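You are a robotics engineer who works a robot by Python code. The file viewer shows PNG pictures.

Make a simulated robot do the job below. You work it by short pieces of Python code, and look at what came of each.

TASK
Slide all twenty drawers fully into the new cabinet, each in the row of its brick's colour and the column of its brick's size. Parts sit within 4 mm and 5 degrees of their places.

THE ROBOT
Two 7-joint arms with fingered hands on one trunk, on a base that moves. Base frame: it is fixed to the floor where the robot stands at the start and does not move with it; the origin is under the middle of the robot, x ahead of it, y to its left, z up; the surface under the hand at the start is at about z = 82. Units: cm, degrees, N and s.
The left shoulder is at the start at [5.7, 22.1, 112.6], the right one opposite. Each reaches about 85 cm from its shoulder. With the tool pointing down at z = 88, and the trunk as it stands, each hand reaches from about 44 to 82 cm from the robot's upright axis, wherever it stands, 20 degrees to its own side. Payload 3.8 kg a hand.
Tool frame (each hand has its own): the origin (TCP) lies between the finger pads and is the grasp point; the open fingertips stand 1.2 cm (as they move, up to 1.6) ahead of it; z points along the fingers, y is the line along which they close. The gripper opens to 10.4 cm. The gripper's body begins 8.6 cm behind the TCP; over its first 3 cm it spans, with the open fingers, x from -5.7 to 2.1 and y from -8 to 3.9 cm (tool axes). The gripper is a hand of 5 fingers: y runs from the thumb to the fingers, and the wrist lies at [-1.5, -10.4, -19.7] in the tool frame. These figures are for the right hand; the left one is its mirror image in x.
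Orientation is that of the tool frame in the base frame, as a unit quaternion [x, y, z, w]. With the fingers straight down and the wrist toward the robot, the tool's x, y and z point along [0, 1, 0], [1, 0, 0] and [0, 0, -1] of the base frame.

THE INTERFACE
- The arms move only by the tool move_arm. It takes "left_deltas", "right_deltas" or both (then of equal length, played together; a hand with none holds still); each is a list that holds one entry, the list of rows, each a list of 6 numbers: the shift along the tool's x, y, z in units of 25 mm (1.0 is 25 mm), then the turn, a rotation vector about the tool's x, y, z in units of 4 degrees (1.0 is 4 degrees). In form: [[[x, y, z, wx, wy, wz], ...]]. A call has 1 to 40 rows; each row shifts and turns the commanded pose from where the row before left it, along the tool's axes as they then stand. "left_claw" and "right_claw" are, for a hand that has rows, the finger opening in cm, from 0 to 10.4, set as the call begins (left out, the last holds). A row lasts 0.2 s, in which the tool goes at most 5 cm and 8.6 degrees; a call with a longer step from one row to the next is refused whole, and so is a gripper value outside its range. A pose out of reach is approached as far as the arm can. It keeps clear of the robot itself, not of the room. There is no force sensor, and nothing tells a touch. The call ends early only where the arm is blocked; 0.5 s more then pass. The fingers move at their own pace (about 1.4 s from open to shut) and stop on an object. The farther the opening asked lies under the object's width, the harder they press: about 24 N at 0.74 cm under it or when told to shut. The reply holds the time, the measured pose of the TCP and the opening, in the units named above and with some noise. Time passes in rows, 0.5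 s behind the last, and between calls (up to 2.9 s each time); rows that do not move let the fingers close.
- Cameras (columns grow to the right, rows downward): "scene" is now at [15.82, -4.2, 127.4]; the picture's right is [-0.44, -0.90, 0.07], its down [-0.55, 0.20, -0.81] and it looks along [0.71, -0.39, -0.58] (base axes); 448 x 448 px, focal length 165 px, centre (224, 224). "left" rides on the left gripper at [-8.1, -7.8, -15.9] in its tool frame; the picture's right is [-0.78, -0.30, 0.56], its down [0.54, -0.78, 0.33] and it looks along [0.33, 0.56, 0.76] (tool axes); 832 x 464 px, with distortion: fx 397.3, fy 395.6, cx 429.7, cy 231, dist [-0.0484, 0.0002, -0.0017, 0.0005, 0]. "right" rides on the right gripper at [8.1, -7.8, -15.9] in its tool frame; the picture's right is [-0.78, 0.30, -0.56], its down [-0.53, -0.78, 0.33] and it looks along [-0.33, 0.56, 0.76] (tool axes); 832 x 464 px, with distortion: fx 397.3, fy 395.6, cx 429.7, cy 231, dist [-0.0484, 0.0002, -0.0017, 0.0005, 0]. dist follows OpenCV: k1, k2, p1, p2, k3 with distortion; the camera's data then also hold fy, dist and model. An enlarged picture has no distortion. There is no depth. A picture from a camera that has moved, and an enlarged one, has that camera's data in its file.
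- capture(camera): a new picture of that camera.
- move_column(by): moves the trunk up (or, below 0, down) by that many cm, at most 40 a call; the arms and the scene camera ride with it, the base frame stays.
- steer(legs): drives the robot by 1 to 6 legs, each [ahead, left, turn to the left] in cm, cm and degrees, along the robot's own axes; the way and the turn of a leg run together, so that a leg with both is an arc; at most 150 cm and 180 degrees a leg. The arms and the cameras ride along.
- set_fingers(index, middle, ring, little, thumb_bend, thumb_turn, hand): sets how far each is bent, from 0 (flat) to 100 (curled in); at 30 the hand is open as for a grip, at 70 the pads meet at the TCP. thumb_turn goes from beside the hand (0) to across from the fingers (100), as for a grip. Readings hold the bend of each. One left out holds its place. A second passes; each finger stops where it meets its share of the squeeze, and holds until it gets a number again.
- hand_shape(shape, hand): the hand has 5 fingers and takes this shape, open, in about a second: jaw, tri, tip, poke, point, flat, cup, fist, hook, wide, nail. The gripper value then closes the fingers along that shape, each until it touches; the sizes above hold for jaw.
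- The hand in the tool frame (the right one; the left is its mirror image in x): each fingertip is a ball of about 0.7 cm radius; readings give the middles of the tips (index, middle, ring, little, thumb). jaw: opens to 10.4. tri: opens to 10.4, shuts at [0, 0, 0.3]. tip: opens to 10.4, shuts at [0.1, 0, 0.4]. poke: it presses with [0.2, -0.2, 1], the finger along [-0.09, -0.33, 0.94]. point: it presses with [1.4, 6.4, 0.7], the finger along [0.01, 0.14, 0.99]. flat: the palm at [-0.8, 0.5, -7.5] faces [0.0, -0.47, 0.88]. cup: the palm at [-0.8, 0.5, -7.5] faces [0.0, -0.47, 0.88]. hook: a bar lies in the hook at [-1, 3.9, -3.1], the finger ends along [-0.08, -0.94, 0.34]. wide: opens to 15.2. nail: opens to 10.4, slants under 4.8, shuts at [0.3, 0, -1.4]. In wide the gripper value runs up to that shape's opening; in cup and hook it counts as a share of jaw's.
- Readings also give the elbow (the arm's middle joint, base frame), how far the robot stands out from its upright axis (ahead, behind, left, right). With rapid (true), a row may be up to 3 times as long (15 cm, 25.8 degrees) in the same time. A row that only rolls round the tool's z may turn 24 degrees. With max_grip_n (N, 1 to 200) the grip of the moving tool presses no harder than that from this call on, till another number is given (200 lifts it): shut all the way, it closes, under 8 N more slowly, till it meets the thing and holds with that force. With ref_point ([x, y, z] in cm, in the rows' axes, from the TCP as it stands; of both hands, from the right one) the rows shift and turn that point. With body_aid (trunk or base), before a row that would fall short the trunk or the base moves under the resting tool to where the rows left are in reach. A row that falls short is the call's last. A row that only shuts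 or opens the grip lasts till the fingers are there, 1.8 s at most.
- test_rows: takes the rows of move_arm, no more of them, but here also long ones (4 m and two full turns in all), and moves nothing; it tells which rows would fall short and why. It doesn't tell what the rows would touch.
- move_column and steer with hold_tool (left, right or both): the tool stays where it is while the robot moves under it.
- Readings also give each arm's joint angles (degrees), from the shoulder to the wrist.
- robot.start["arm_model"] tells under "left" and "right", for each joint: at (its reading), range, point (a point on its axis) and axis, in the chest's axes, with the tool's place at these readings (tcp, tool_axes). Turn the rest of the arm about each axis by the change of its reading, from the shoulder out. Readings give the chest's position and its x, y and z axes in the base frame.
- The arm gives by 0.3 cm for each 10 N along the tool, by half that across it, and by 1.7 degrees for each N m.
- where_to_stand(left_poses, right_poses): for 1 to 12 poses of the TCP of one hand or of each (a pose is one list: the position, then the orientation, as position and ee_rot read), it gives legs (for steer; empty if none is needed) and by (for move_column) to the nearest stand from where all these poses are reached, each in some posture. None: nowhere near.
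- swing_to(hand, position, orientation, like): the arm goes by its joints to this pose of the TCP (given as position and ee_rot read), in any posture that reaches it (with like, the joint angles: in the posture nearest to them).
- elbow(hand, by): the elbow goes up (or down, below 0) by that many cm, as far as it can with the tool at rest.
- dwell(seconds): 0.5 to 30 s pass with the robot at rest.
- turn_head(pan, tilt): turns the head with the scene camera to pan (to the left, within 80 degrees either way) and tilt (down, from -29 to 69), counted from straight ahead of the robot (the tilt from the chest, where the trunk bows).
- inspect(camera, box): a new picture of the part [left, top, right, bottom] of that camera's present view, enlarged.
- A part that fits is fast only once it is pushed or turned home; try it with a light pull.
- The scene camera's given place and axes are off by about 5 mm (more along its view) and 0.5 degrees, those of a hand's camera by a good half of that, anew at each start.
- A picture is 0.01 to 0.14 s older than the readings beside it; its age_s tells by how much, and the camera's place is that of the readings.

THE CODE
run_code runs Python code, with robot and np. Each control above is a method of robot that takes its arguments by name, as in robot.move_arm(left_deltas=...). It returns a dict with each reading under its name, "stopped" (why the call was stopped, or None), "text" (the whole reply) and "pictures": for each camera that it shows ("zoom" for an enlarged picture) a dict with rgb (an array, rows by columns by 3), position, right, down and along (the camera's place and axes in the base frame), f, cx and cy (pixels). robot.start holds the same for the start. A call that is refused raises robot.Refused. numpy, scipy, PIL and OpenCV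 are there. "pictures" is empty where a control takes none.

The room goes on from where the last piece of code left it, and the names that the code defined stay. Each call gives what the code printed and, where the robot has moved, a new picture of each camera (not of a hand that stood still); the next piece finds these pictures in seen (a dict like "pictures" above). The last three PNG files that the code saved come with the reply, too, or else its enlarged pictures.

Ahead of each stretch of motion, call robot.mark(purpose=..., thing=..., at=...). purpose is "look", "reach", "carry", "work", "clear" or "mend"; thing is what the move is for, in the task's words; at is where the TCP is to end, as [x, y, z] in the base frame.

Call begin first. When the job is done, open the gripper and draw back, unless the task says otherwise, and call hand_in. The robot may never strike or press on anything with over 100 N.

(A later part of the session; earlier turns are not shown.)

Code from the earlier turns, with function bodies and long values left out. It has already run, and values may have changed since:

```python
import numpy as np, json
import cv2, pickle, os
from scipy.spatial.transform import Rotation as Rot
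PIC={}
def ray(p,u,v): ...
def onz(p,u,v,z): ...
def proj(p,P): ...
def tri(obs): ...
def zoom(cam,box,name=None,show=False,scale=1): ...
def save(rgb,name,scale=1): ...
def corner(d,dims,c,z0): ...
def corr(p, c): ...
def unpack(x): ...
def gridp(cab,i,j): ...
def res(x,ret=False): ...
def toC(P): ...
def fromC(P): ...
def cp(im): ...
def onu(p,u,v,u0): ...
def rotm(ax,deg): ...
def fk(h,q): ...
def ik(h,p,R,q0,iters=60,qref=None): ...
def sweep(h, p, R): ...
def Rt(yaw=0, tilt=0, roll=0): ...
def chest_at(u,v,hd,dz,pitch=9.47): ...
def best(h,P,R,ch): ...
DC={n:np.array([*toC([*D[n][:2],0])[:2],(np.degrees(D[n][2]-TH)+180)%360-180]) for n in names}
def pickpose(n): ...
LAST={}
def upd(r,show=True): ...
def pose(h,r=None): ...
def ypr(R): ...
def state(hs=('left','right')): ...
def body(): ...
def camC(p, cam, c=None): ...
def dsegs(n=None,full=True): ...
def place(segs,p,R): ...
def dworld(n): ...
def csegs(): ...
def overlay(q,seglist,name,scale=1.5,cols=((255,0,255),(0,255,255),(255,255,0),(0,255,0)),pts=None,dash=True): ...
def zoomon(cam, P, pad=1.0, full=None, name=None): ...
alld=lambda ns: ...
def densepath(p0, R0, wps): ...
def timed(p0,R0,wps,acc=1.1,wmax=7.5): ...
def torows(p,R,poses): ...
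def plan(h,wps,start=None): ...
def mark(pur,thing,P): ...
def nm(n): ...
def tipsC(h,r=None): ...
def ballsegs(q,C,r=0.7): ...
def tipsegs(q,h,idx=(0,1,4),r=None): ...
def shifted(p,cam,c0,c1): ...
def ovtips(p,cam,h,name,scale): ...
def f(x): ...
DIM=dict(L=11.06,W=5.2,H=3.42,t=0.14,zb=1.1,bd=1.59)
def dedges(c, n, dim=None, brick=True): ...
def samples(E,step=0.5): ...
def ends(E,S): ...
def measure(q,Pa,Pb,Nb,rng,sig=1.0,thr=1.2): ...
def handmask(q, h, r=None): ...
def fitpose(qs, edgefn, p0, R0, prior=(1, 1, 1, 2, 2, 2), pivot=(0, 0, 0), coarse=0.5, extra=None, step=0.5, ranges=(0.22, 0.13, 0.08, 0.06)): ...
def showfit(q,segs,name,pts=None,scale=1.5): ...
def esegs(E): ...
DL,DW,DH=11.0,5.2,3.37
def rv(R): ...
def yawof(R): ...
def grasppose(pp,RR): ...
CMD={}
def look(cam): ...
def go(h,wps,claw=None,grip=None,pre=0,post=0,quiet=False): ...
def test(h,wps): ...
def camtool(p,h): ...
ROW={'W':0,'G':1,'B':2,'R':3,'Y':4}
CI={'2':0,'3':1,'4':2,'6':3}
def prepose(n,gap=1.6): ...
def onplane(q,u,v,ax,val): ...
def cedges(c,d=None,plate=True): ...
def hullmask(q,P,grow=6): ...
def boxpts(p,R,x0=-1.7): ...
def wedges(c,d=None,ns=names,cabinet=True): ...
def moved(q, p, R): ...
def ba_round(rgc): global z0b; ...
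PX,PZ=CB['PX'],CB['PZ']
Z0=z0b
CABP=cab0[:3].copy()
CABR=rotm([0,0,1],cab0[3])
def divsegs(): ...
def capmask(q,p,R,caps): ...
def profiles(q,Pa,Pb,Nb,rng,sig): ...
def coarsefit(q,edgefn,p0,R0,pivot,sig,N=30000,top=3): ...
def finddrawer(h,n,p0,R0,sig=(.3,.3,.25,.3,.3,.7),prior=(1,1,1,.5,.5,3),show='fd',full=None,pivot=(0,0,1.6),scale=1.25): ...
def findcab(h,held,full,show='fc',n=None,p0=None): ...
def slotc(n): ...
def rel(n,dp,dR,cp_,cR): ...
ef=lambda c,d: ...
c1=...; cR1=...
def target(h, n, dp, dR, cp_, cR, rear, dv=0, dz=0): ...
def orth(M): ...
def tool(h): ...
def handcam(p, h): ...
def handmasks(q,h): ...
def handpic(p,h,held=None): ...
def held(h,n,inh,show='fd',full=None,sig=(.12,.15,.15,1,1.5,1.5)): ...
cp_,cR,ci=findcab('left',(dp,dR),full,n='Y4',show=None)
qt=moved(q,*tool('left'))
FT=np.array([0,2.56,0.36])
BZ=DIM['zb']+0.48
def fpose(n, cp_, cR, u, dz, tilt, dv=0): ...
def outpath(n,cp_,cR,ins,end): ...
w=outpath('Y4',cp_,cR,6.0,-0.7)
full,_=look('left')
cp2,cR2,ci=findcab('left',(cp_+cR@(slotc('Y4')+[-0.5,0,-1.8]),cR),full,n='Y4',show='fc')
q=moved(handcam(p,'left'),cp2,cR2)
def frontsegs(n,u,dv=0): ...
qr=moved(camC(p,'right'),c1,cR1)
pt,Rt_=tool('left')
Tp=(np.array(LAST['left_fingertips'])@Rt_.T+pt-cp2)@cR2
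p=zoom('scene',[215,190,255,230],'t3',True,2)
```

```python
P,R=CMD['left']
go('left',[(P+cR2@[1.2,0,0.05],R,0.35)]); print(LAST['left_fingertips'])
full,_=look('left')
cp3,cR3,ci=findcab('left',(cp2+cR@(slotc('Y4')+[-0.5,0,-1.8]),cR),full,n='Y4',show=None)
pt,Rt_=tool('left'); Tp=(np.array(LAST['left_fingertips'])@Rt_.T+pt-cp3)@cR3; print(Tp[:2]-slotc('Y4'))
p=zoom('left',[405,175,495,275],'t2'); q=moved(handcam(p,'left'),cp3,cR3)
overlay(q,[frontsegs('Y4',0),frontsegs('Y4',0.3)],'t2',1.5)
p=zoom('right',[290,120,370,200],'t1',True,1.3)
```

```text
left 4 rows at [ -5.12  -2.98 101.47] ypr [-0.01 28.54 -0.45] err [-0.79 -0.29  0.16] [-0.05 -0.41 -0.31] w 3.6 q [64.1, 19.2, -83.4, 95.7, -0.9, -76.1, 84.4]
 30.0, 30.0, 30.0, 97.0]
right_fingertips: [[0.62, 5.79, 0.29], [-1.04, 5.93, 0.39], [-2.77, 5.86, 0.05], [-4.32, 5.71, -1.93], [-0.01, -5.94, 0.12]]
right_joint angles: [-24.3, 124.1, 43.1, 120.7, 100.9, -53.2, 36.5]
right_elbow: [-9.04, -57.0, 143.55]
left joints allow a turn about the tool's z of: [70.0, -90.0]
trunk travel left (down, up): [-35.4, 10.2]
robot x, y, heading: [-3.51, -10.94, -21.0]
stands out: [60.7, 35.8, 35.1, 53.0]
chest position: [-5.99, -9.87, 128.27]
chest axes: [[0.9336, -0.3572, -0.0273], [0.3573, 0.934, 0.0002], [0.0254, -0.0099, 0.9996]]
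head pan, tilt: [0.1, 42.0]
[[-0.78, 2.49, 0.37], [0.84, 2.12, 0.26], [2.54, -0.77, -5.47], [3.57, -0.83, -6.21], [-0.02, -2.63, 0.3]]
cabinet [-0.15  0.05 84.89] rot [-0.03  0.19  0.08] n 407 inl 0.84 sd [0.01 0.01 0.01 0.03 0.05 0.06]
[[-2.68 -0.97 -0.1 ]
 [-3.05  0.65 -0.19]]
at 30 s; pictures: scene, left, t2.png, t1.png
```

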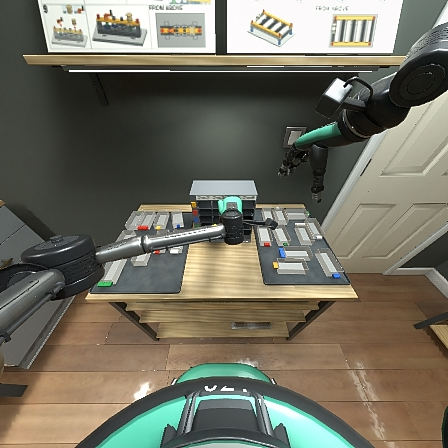

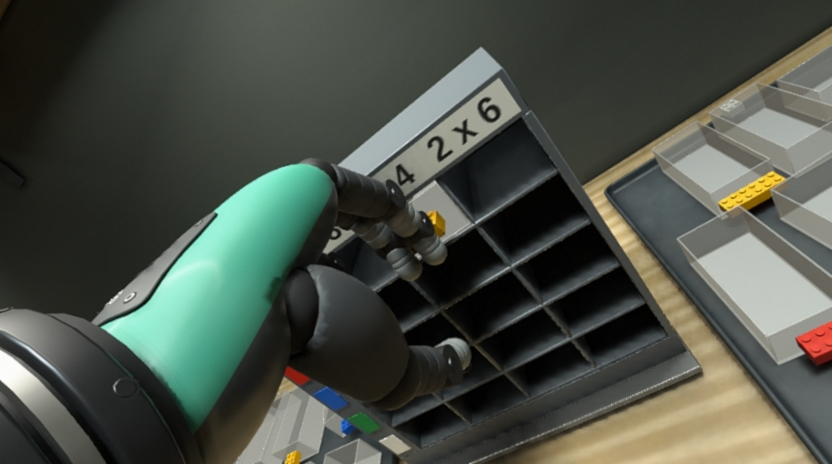

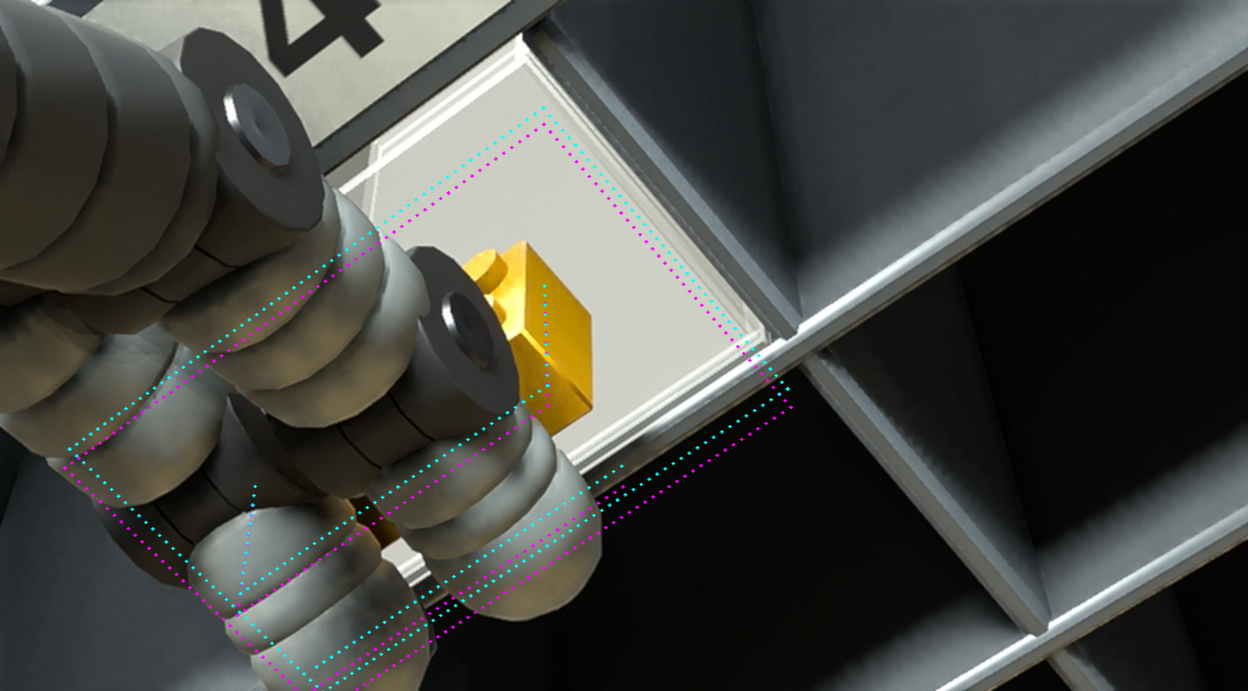

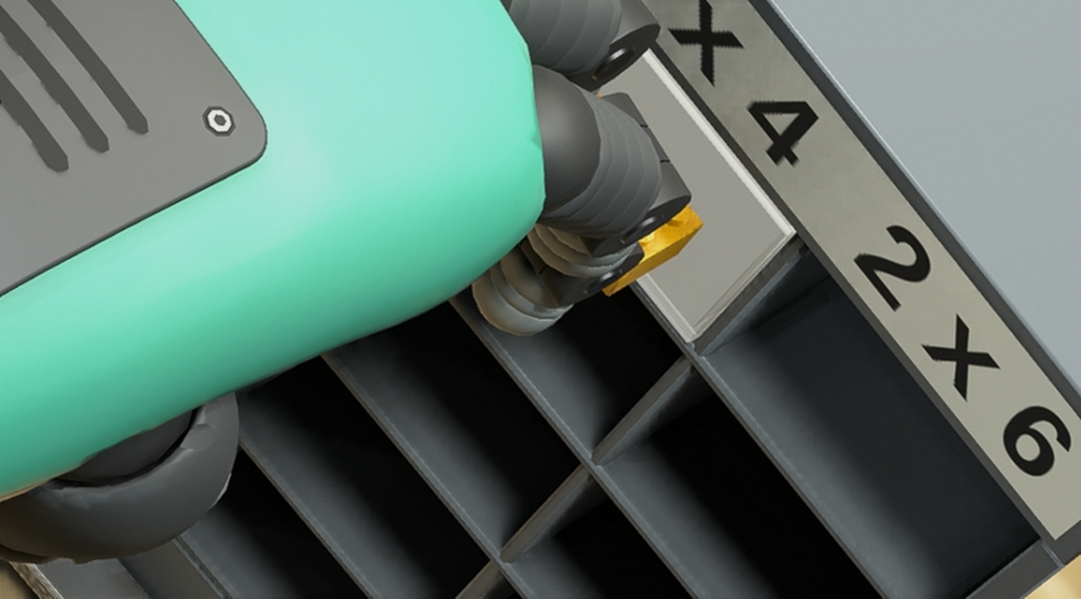

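```python
full,r=look('left'); print(r['text'][:300], r['taken'])
print(camC(full,'left',np.zeros(6))['position'],camC(seen['left'],'left',np.zeros(6))['position'],handcam(full,'left')['position'],CMD)
cp3,cR3,ci=findcab('left',(cp2+cR@(slotc('Y4')+[-0.5,0,-1.8]),cR),full,n='Y4',show='fc')
p=zoom('left',[405,175,495,275],'t2'); print({k:v for k,v in p.items() if k!='rgb'}); q=moved(handcam(p,'left'),cp3,cR3)
overlay(q,[frontsegs('Y4',0),divsegs()],'t2',1.5)
p=zoom('scene',[180,170,280,260],'t3',True,2.2)
```

```text
taken 
[-19.52 -10.95 111.86] [-19.52 -10.95 111.86] [-19.62 -11.01 111.68] {'left': None}
cabinet [-0.16  0.05 85.14] rot [-0.06  1.82  0.1 ] n 404 inl 0.93 sd [0.01 0.01 0.01 0.04 0.04 0.06]
{'position': array([ 31.58, -36.7 , 111.86]), 'right': array([-0.27, -0.73, -0.62]), 'down': array([-0.3 ,  0.68, -0.67]), 'along': array([ 0.92,  0.  , -0.4 ]), 'f': 1820.4, 'cx': 322.5, 'cy': 257.7, 'age_s': 0.031}
at 30 s; pictures: fc.png, t2.png, t3.png
```

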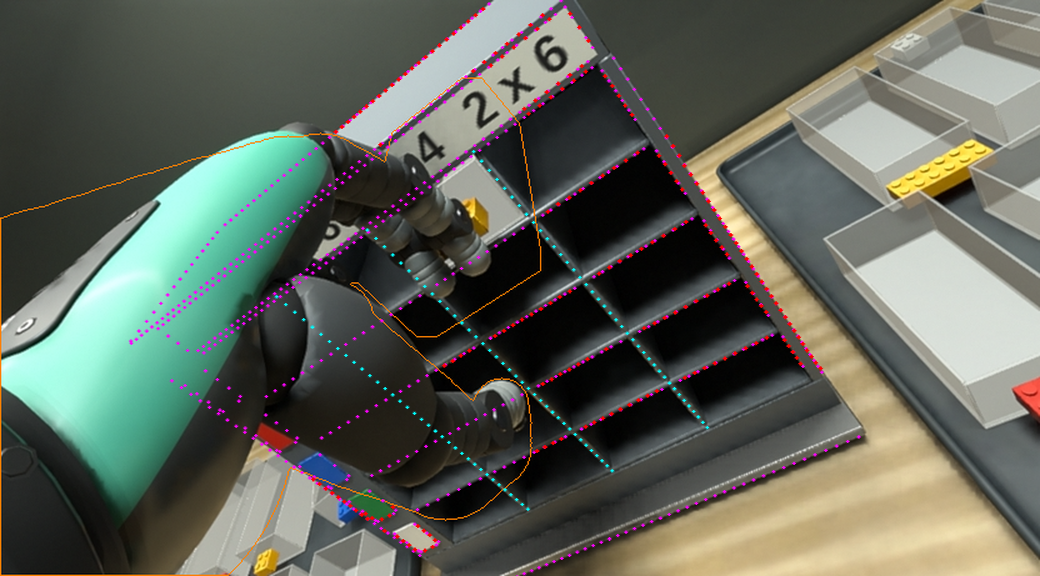

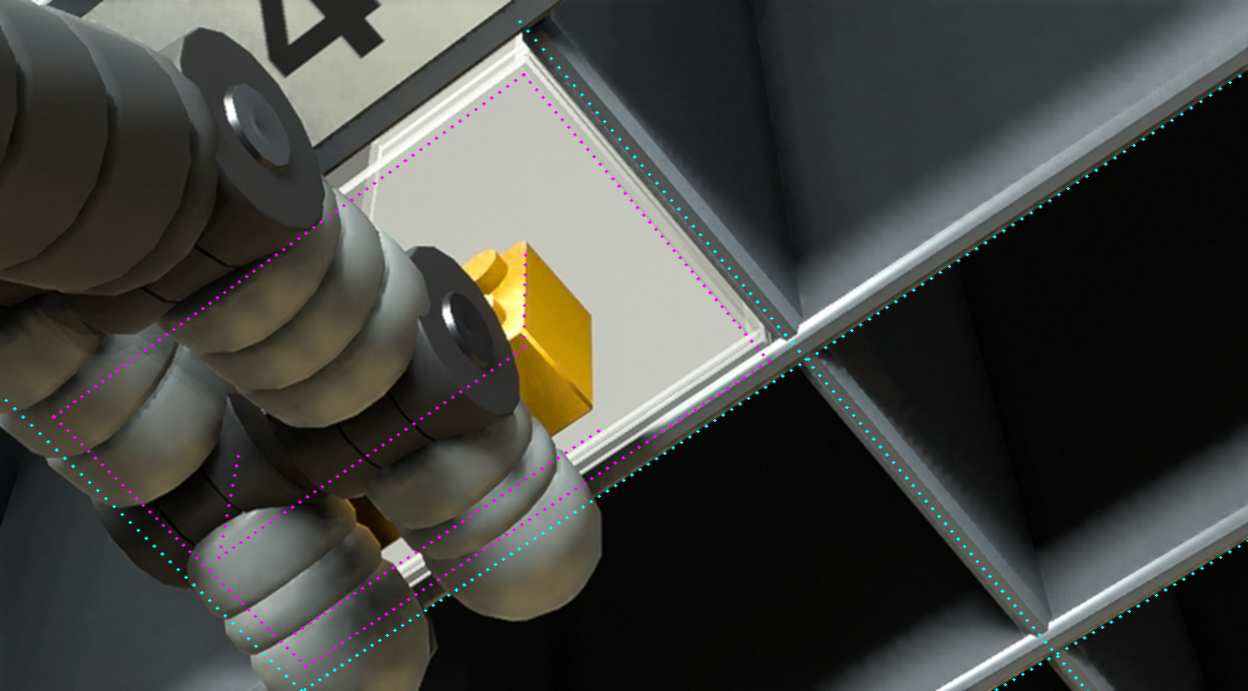

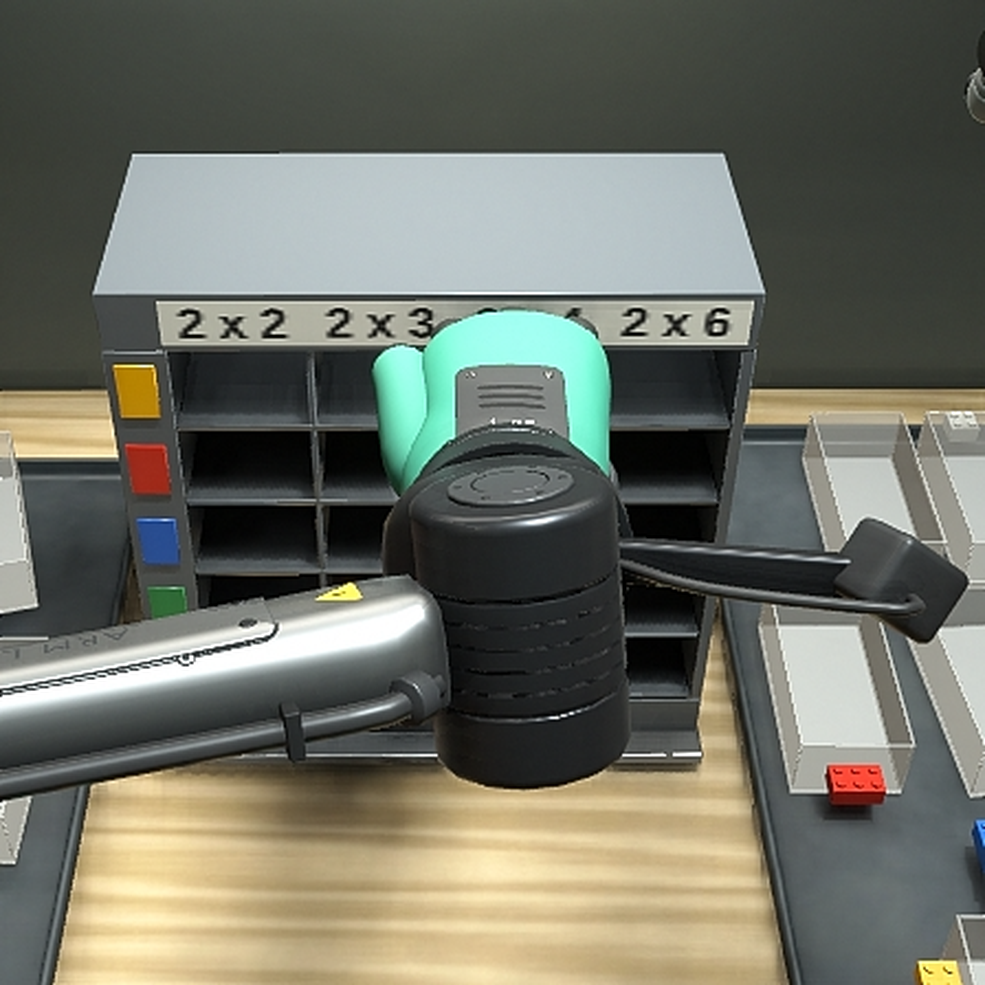

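```python
CMD['left']=(P+cR2@[1.2,0,0.05],R)
mark('mend','cabinet: ease off the push so that it settles',P+[-1.5,0,0])
go('left',[(P+cR2@[-0.3,0,0],R,0.25),(P+cR2@[-1.6,0,0],R,0.7)]); print(LAST['left_fingertips'])
full,_=look('left')
cp3,cR3,ci=findcab('left',(cp2+cR@(slotc('Y4')+[-0.5,0,-1.8]),cR),full,n='Y4',show=None)
p=zoom('left',[330,150,500,300],'t2'); q=moved(handcam(p,'left'),cp3,cR3)
overlay(q,[frontsegs('Y4',0.0),divsegs()],'t2',1.5)
p=zoom('right',[270,110,370,200],'t1',True,1.5)
```

```text
left 9 rows at [ -7.25  -2.8  101.21] ypr [ 0.26 28.29 -0.48] err [-0.11 -0.1  -0.03] [-0.07 -0.15 -0.06] w 3.96 q [63.6, 20.8, -84.6, 100.7, -1.4, -79.7, 85.7]
[[-0.98, 2.68, 0.34], [0.74, 2.8, 0.36], [2.54, -0.77, -5.47], [3.57, -0.83, -6.21], [-0.02, -2.63, 0.3]]
cabinet [ 0.02  0.16 84.94] rot [ 0.04 -0.37  0.39] n 414 inl 0.89 sd [0.01 0.01 0.01 0.04 0.04 0.1 ]
at 32 s; pictures: scene, left, t2.png, t1.png
```

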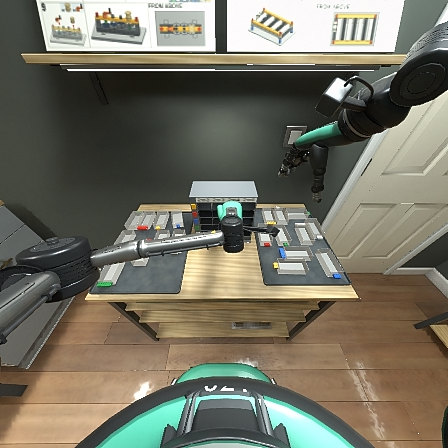

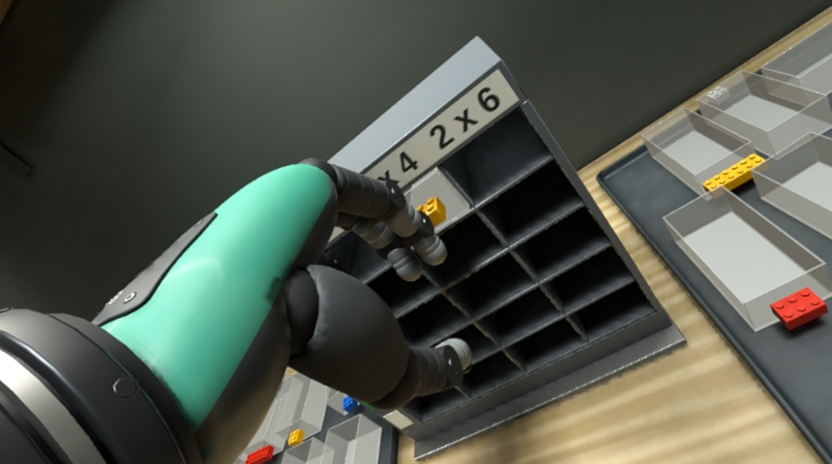

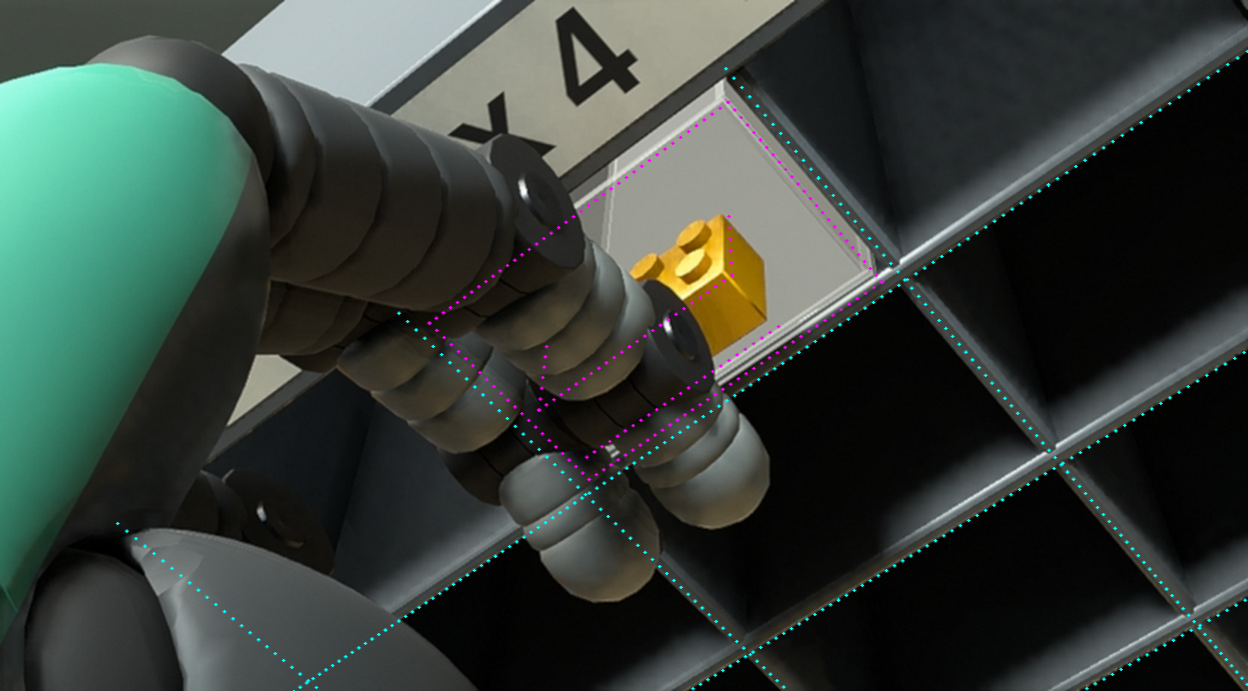

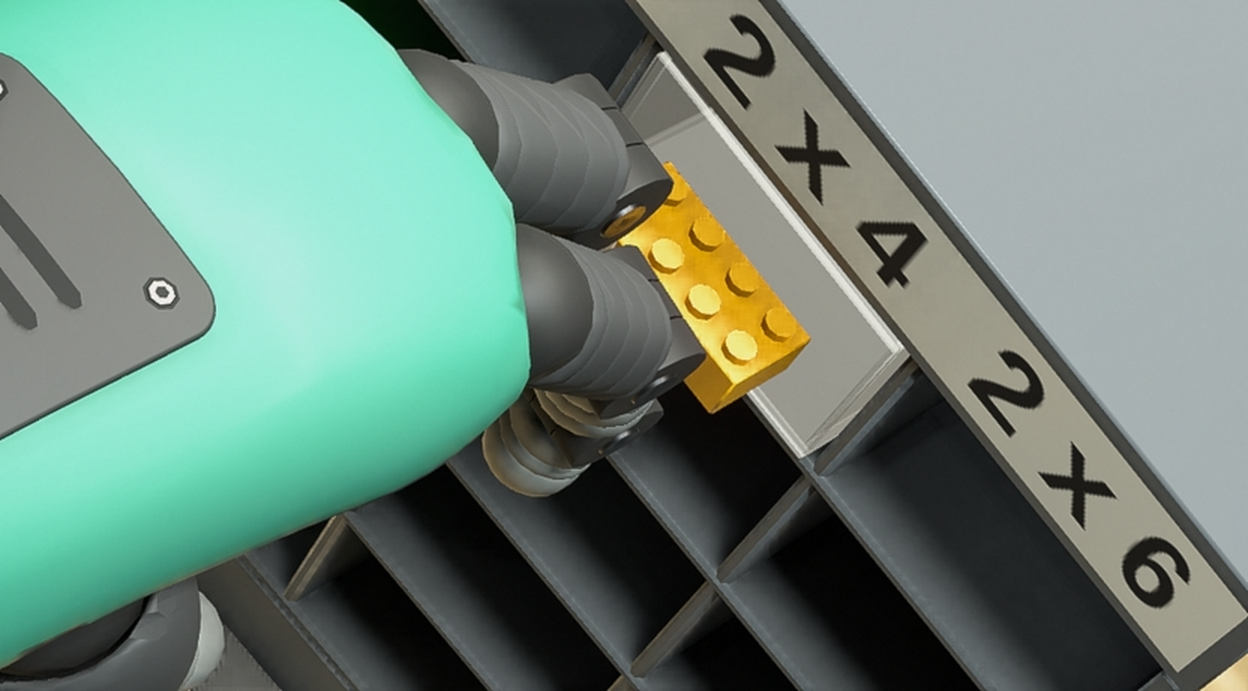

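```python
# now: right camera + left camera, both tied to the cabinet
ql=moved(handcam(PIC['t2'],'left'),cp3,cR3)
qr0=camC(PIC['t1'],'right')
qr0['mask']=np.zeros(qr0['rgb'].shape[:2],bool); qr0['mask'][:,:470]=True
pw=camC(zoom('right',[185,0,480,270],'R4a'),'right'); m=np.zeros(pw['rgb'].shape[:2],np.uint8)
cv2.fillPoly(m,[(np.array([(0,0),(200,120),(430,200),(600,330),(640,420),(560,470),(660,691),(0,691)])/1.5).astype(np.int32)],1); pw['mask']=m>0
ef=lambda c,d:cedges(c); a,b=coarsefit(pw,ef,CABP,CABR,(0,0,15),(.3,.3,.3,.15,.15,.15),N=10000)
c1,cR1,i1=fitpose([pw,qr0],ef,a,b,prior=(1,1,1,.3,.3,.3),pivot=(0,0,15),coarse=0); print(c1,rv(cR1),i1['inl'])
qr=moved(qr0,c1,cR1); pt,Rt_=tool('left'); ptc,Rtc=cR3.T@(pt-cp3),cR3.T@Rt_
for k,(a,b) in dict(tip=((712,472),(535,445)),DIP=((681,335),(622,440)),PIP=((538,197),(660,383)),brickTBR=((723,213),(810,338)),brickTFR=((724,272),(735,383)),drawerBR=((876,272),(805,456))).items():
    X,e=tri([(ql,a[0]/1.5,a[1]/1.5),(qr,b[0]/1.5,b[1]/1.5)]); print(k,'slot',X-slotc('Y4'),'tool',Rtc.T@(X-ptc),e)
overlay(pw,[place(divsegs(),c1,cR1)],'t3',1.5)
p=zoom('scene',[270,115,335,205],'t4',True,2.2)
```

```text
[-0.53 -0.02 84.94] [ 0.19  0.1  -0.13] 0.8936170212765957
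tip slot [-4.32 -0.68 -0.39] tool [-0.72  2.81  0.59] [0.01, 0.01]
DIP slot [-4.26 -1.55  1.24] tool [-1.6   3.62 -0.82] [0.0, 0.0]
PIP slot [-4.93 -1.69  3.72] tool [-1.76  4.18 -3.33] [0.01, 0.01]
brickTBR slot [-0.07 -1.55  0.39] tool [-1.57  6.93  1.88] [0.04, 0.04]
brickTFR slot [-1.6  -1.53  0.37] tool [-1.55  5.57  1.18] [0.02, 0.02]
drawerBR slot [ 0.01 -2.59 -1.63] tool [-2.6   6.06  3.71] [0.03, 0.03]
at 32 s; pictures: t3.png, t4.png
```

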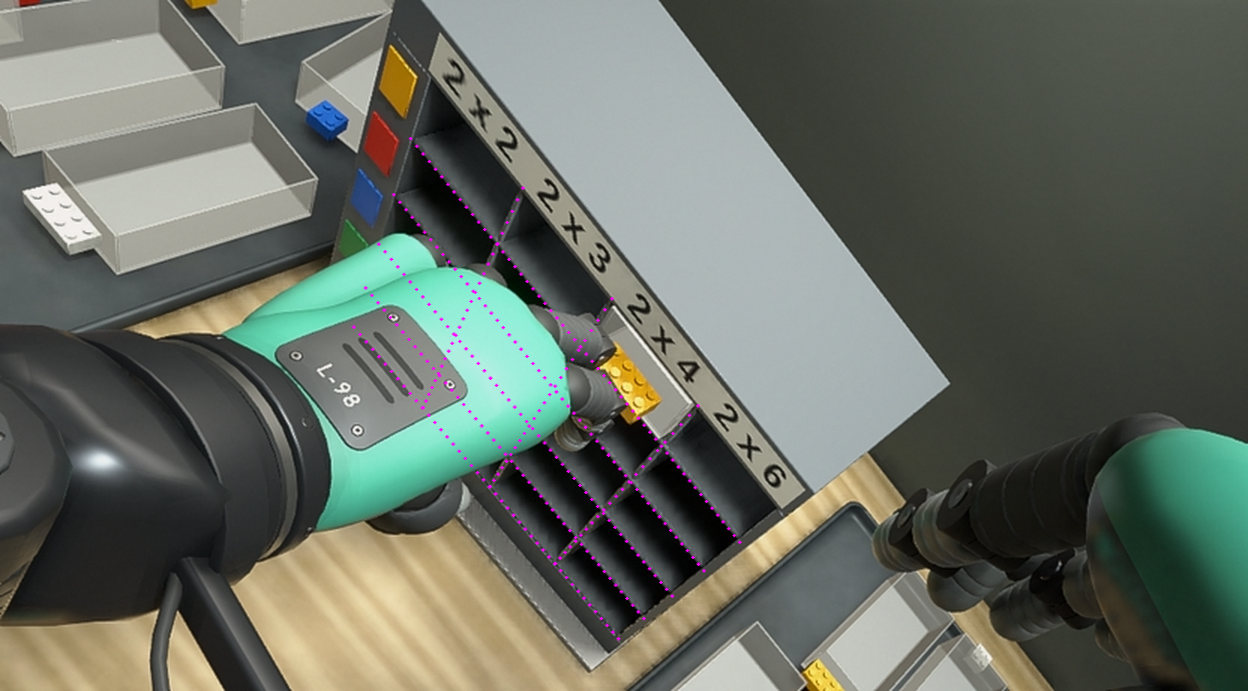

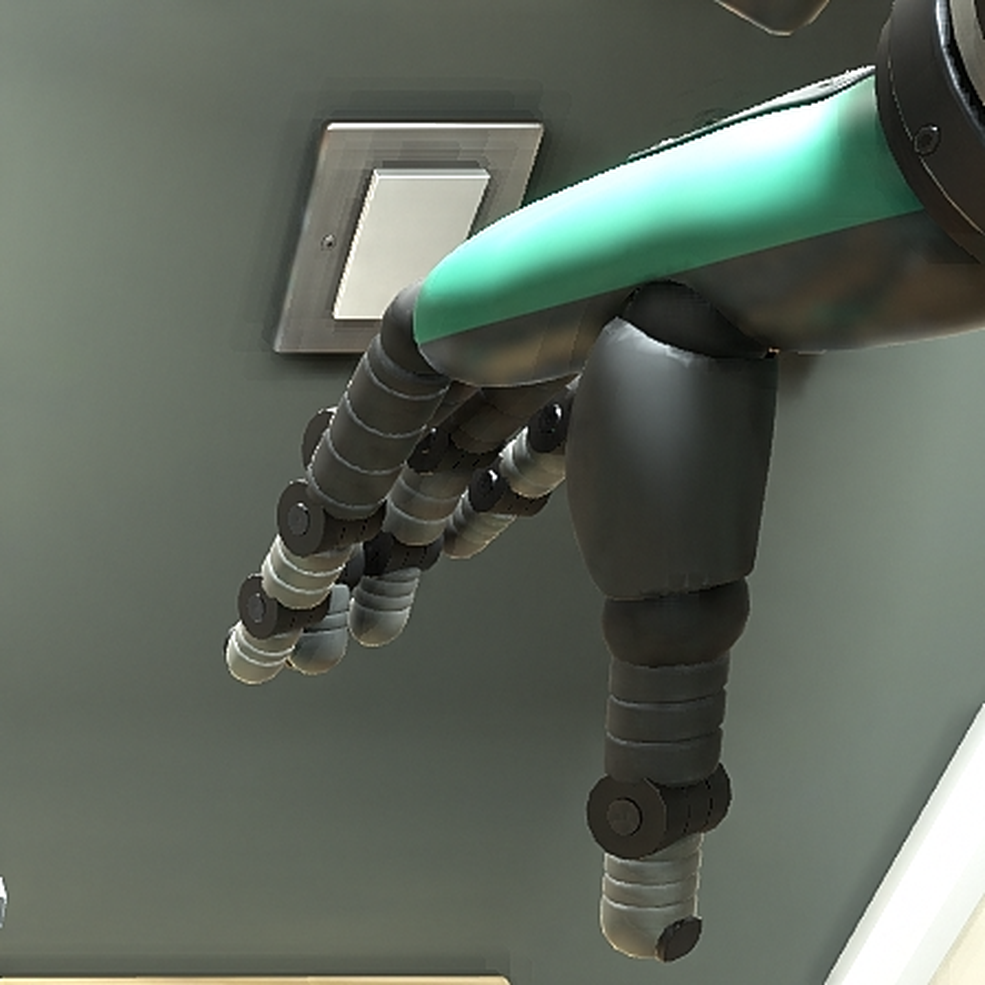

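```python
qt=moved(qr,ptc,Rtc)
for x in (-0.1,0.1,0.3): print('middle PIP',onplane(qt,628/1.5,217/1.5,0,x))
print('index PIP',onplane(qt,660/1.5,383/1.5,0,-1.76))
GP=np.array([-0.78,0,1.92])
def dworld(n): u,v,a=DC[n]; return np.array([u,v,Z0]),rotm([0,0,1],a)
def hoverpose(n,hgt=5.5):
    P,R=grasppose(*dworld(n)); return P+[0,0,hgt],R
def reach(h,n,via=(),hgt=5.5,claw=None):
    P,R=hoverpose(n,hgt); w=list(via)+[(P,R,3.5)]
    if not test(h,w+[(P-[0,0,hgt],R,1.5)]): return None
    mark('reach',nm(n),P-[0,0,hgt])
    if not go(h,w,claw=claw): return None
    return seek(h,n)
def seek(h,n):
    full,_=look(h); pp,RR,inf=finddrawer(h,n,*dworld(n),sig=(.35,.35,.25,.3,.3,.8),full=full); print('   moved by',pp-dworld(n)[0],round(yawof(RR)-DC[n][2],1)); return pp,RR
P,R=CMD['left']
FD=reach('left','G6',[(P+[-7,2,0],Rt(0,20),3.0,5)])
```

```text
middle PIP [-0.1   5.06 -4.24]
middle PIP [ 0.1   5.19 -3.38]
middle PIP [ 0.3   5.32 -2.52]
index PIP [-1.76  4.18 -3.38]
left 19 rows at [-22.94  44.81  89.78] ypr [1.35 0.32 0.05] err [-0.    0.21  0.18] [ 0.06 -0.32  0.02] w 3.95 q [45.5, 96.2, -80.3, 112.3, 44.9, -23.3, 49.6]
drawer G6 [-21.76  44.41  81.98] rot [ 0.06 -0.18  1.14] n 166 inl 0.96 sd [0.02 0.01 0.03 0.13 0.12 0.08]
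   moved by [ 0.4 -0.2 -0.2] -0.2
at 36 s; pictures: scene, left, fd.png
```

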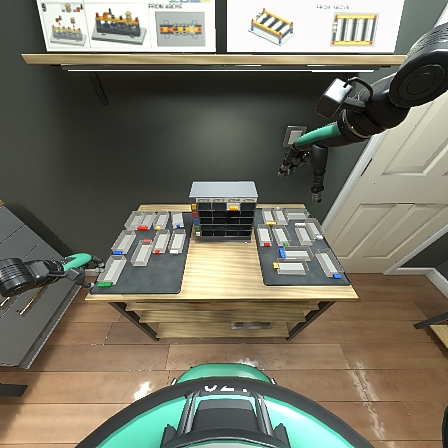

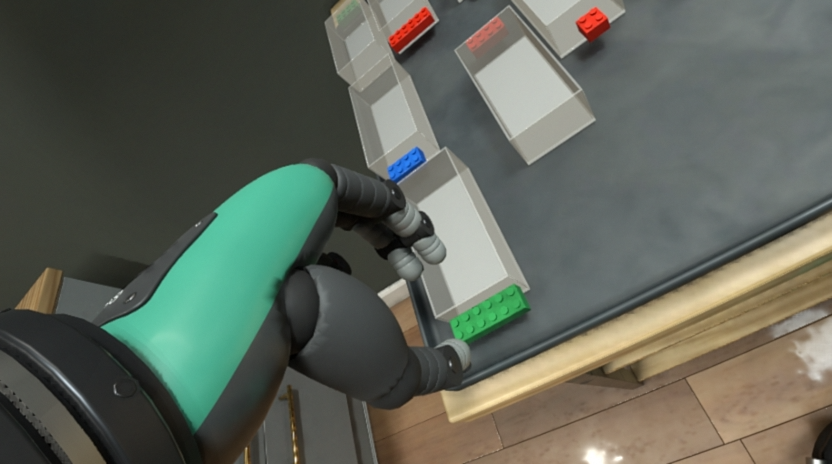

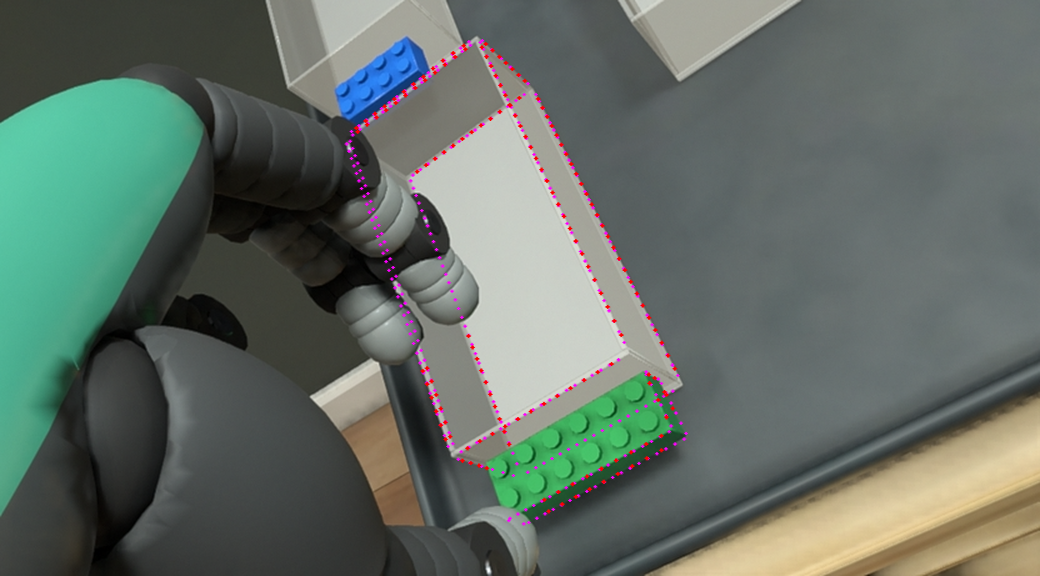

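```python
OPEN=3.4; FILLED={'Y4'}
CABH={'left':(np.array([-0.08,0.08,84.84]),Rot.from_rotvec(np.radians([-0.2,-0.2,0.15])).as_matrix())}
INH0={'left':(np.array([0.0,0.8,1.9]),Rt().T@rotm([0,0,1],-0.2)@rotm([0,1,0],1.0)@rotm([1,0,0],0.8))}
def pinch(h,n,FD,claw=None):
    P,R=grasppose(*FD)
    mark('reach',nm(n),P)
    if not go(h,[(P+[0,0,3.6],R,1.5,1.2),(P,R,1.2)],claw=claw,quiet=True): return False
    go(h,[],claw=0,grip=12,pre=1,quiet=True); w=LAST[h+'_width']; print('pinch width',w,LAST[h+'_fingertips'][0],LAST[h+'_fingertips'][1],LAST[h+'_fingertips'][4])
    return 1.2<w<1.95
def prepose(h,n,gap):
    c,R=CABH[h]; d=c+R@(slotc(n)+[-gap-DL,0,-DH/2]); Rt_=R@INH0[h][1].T; return d-Rt_@INH0[h][0],Rt_
def carry(h,n,via,gap=1.0):
    P,R=prepose(h,n,gap); w=list(via)+[(P+[-1.6,0,0],R,3.5,3),(P,R,1.2)]
    if not test(h,w): return False
    mark('carry',nm(n),P+[6,0,0]); return go(h,w)
def cabmask(q,cp0,cR0):
    m=np.zeros(q['rgb'].shape[:2],bool)
    for k in FILLED:
        w=int(k[1])*0.4; c=slotc(k)
        m|=hullmask(q,(np.array([[x,y,z] for x in (0,-1.6) for y in (-w,w) for z in (-0.75,0.45)])+c)@cR0.T+cp0,4)
    return m
def findcab(h,held,full,show='fc',n=None):
    p0,R0=CABH[h]
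    box=np.array([[0,v,z] for v in (14,-12) for z in (-3,22)])+p0
    q0=handcam(full,h); box=box[(box-q0['position'])@q0['along']>5]; uv=np.clip(proj(dict(q0,dist=None),box),[0,0],[832,464]); lo,hi=uv.min(0),uv.max(0)
    if h=='left': lo[0]=max(lo[0],200)
    else: hi[0]=min(hi[0],660)
    qs=[handpic(zoom(h,[*lo,*hi]),h,held)]
    c=p0+slotc(n); qs.append(handpic(zoomon(h,c+np.array([[0,v,z] for v in (-7,7) for z in (-6,6)]),1.0,full),h,held))
    for q in qs: q['mask']=q['mask']|cabmask(q,p0,R0)
    ef=lambda c,d:cedges2(c); pv=slotc(n)
    p1,R1=coarsefit(qs[0],ef,p0,R0,pv,(.25,.25,.2,.25,.25,.25),N=15000)
    pp,RR,inf=fitpose(qs,ef,p1,R1,prior=(1,1,1,.4,.4,.4),coarse=0,pivot=pv,ranges=(0.12,0.08,0.06))
    print('cabinet',pp,'rot',rv(RR),'n',inf['n'],'inl',round(inf['inl'],2),'sd',inf['sd'])
    if show: showfit(qs[0],[place(esegs(cedges2(RR.T@(qs[0]['position']-pp))),pp,RR),place(divsegs()[:3],pp,RR)],show,inf['pts'][0],1.25)
    inf['qs']=qs; return pp,RR,inf
def cedges2(c):
    # the edges that stay reliable with drawers in the slots
    out=[]
    for e in cedges(c):
        a,b,N,k=e
        if k=='shelf':
            j=int(round(a[2]/PZ)); i=int((2*PX-a[1])//PX)
            if any(ROW[f[0]]==j-1 and CI[f[1]]==i for f in FILLED): continue
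        if k in('inR','inL'):
            j=int(a[2]//PZ)
            if any(ROW[f[0]]==j and CI[f[1]]==(3 if k=='inR' else 0) for f in FILLED): continue
        out.append(e)
    return out
def gauge(h,n,inh=None,show=True,sig=(.15,.15,.15,1,1.5,1.5)):
    global G
    full,_=look(h); dp,dR,inh=held(h,n,inh or INH0[h],full=full,show='fd' if show else None,sig=sig)
    c,cR,ci=findcab(h,(dp,dR),full,n=n,show='fc' if show else None); r=rel(n,dp,dR,c,cR)
    G=dict(h=h,n=n,dp=dp,dR=dR,inh=inh,c=c,cR=cR,rear=r[0],ci=ci); return G
if pinch('left','G6',FD,claw=OPEN):
    P0,R0=CMD['left']
    if carry('left','G6',[(P0+[0,0,6.5],R0,2.0,3.5)]): gauge('left','G6')
```

```text
pinch width 1.23 [-0.89, 0.45, 0.44] [0.76, 0.5, 0.31] [-0.02, -2.42, 0.23]
left 21 rows at [-13.21  -8.49  90.81] ypr [ 0.12  1.23 -0.85] err [-0.3  -0.04 -0.08] [ 0.16 -0.03 -0.25] w 0.85 q [58.9, 8.2, -82.9, 84.4, 20.2, -78.9, 79.5]
drawer G6 [-12.3   -8.63  89.48] rot [-0.68  0.49 -0.83] n 72 inl 0.85 sd [0.12 0.08 0.24 0.3  0.65 0.26]
  in tool [-0.24  0.45  1.16] [2.43 0.63 0.86] inl 0.84 154
cabinet [-0.03  0.18 84.86] rot [-0.18 -0.51  0.55] n 163 inl 0.93 sd [0.02 0.02 0.01 0.08 0.22 0.23]
against slot: rear [-1.4  -0.44  0.45] front [-12.39  -0.23   0.78] rot [-0.19  1.74 -1.07]
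at 44 s; pictures: scene, left, fd.png, fc.png
```

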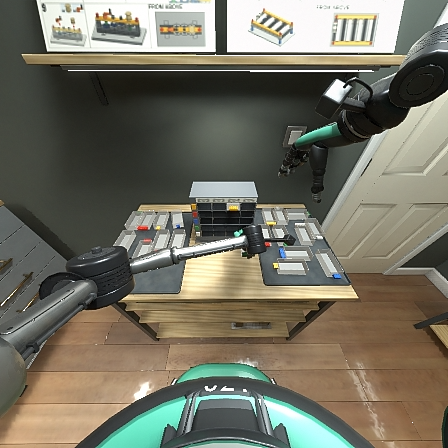

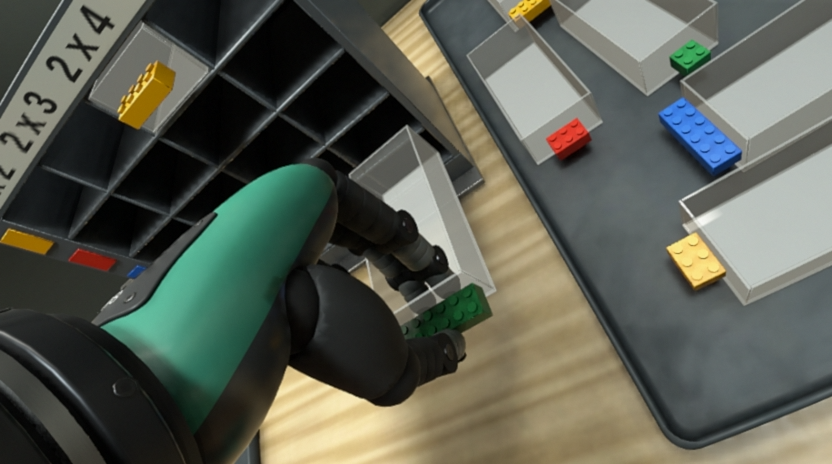

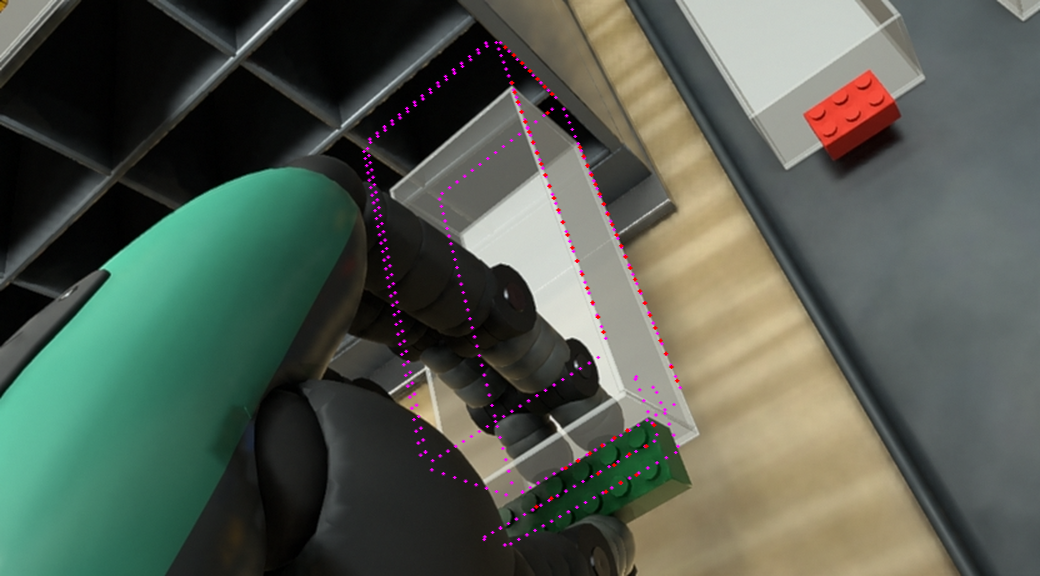

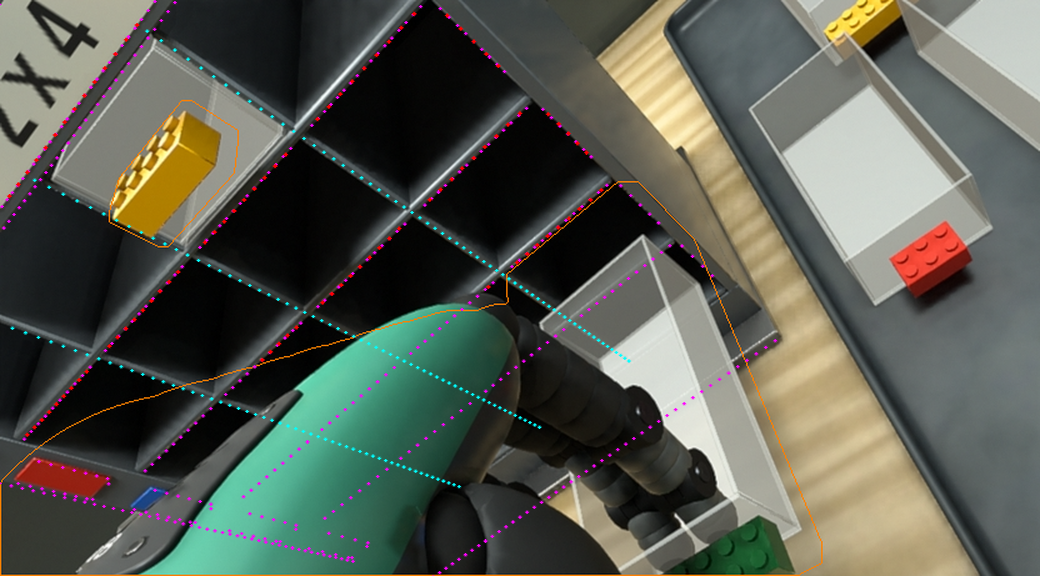

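```python
print(LAST['left_fingertips'],LAST['left_bend'])
def inh_guess(h):
    T=np.array(LAST[h+'_fingertips']); p,R=INH0[h]; return np.array([p[0],(T[0,1]+T[1,1])/4+T[4,1]/2+0.88,p[2]]),R
gauge('left','G6',inh_guess('left'),sig=(.25,.25,.25,1.5,2.5,2))
p=zoom('left',[370,235,520,375],'t1'); save((255*(p['rgb']/255.)**0.6),'t1',1.4)
```

```text
[[-0.9, 0.6, 0.37], [0.85, 0.6, 0.55], [2.5, -0.54, -6.54], [3.71, -0.54, -7.12], [0.06, -2.16, 0.38]] [70.0, 70.0, 100.0, 100.0, 58.0, 100.0]
drawer G6 [-12.73  -8.23  88.15] rot [-2.46  1.39 -0.5 ] n 121 inl 0.88 sd [0.04 0.02 0.07 0.16 0.22 0.11]
  in tool [0.24 0.08 2.67] [ 2.85 -1.39  0.73] inl 0.91 237
cabinet [-0.05  0.2  84.86] rot [-0.14 -0.43  0.65] n 179 inl 0.94 sd [0.02 0.01 0.01 0.06 0.2  0.18]
against slot: rear [-1.74  0.08 -1.14] front [-12.73   0.29  -0.74] rot [-2.25  2.08 -1.05]
at 44 s; pictures: fd.png, fc.png, t1.png
```

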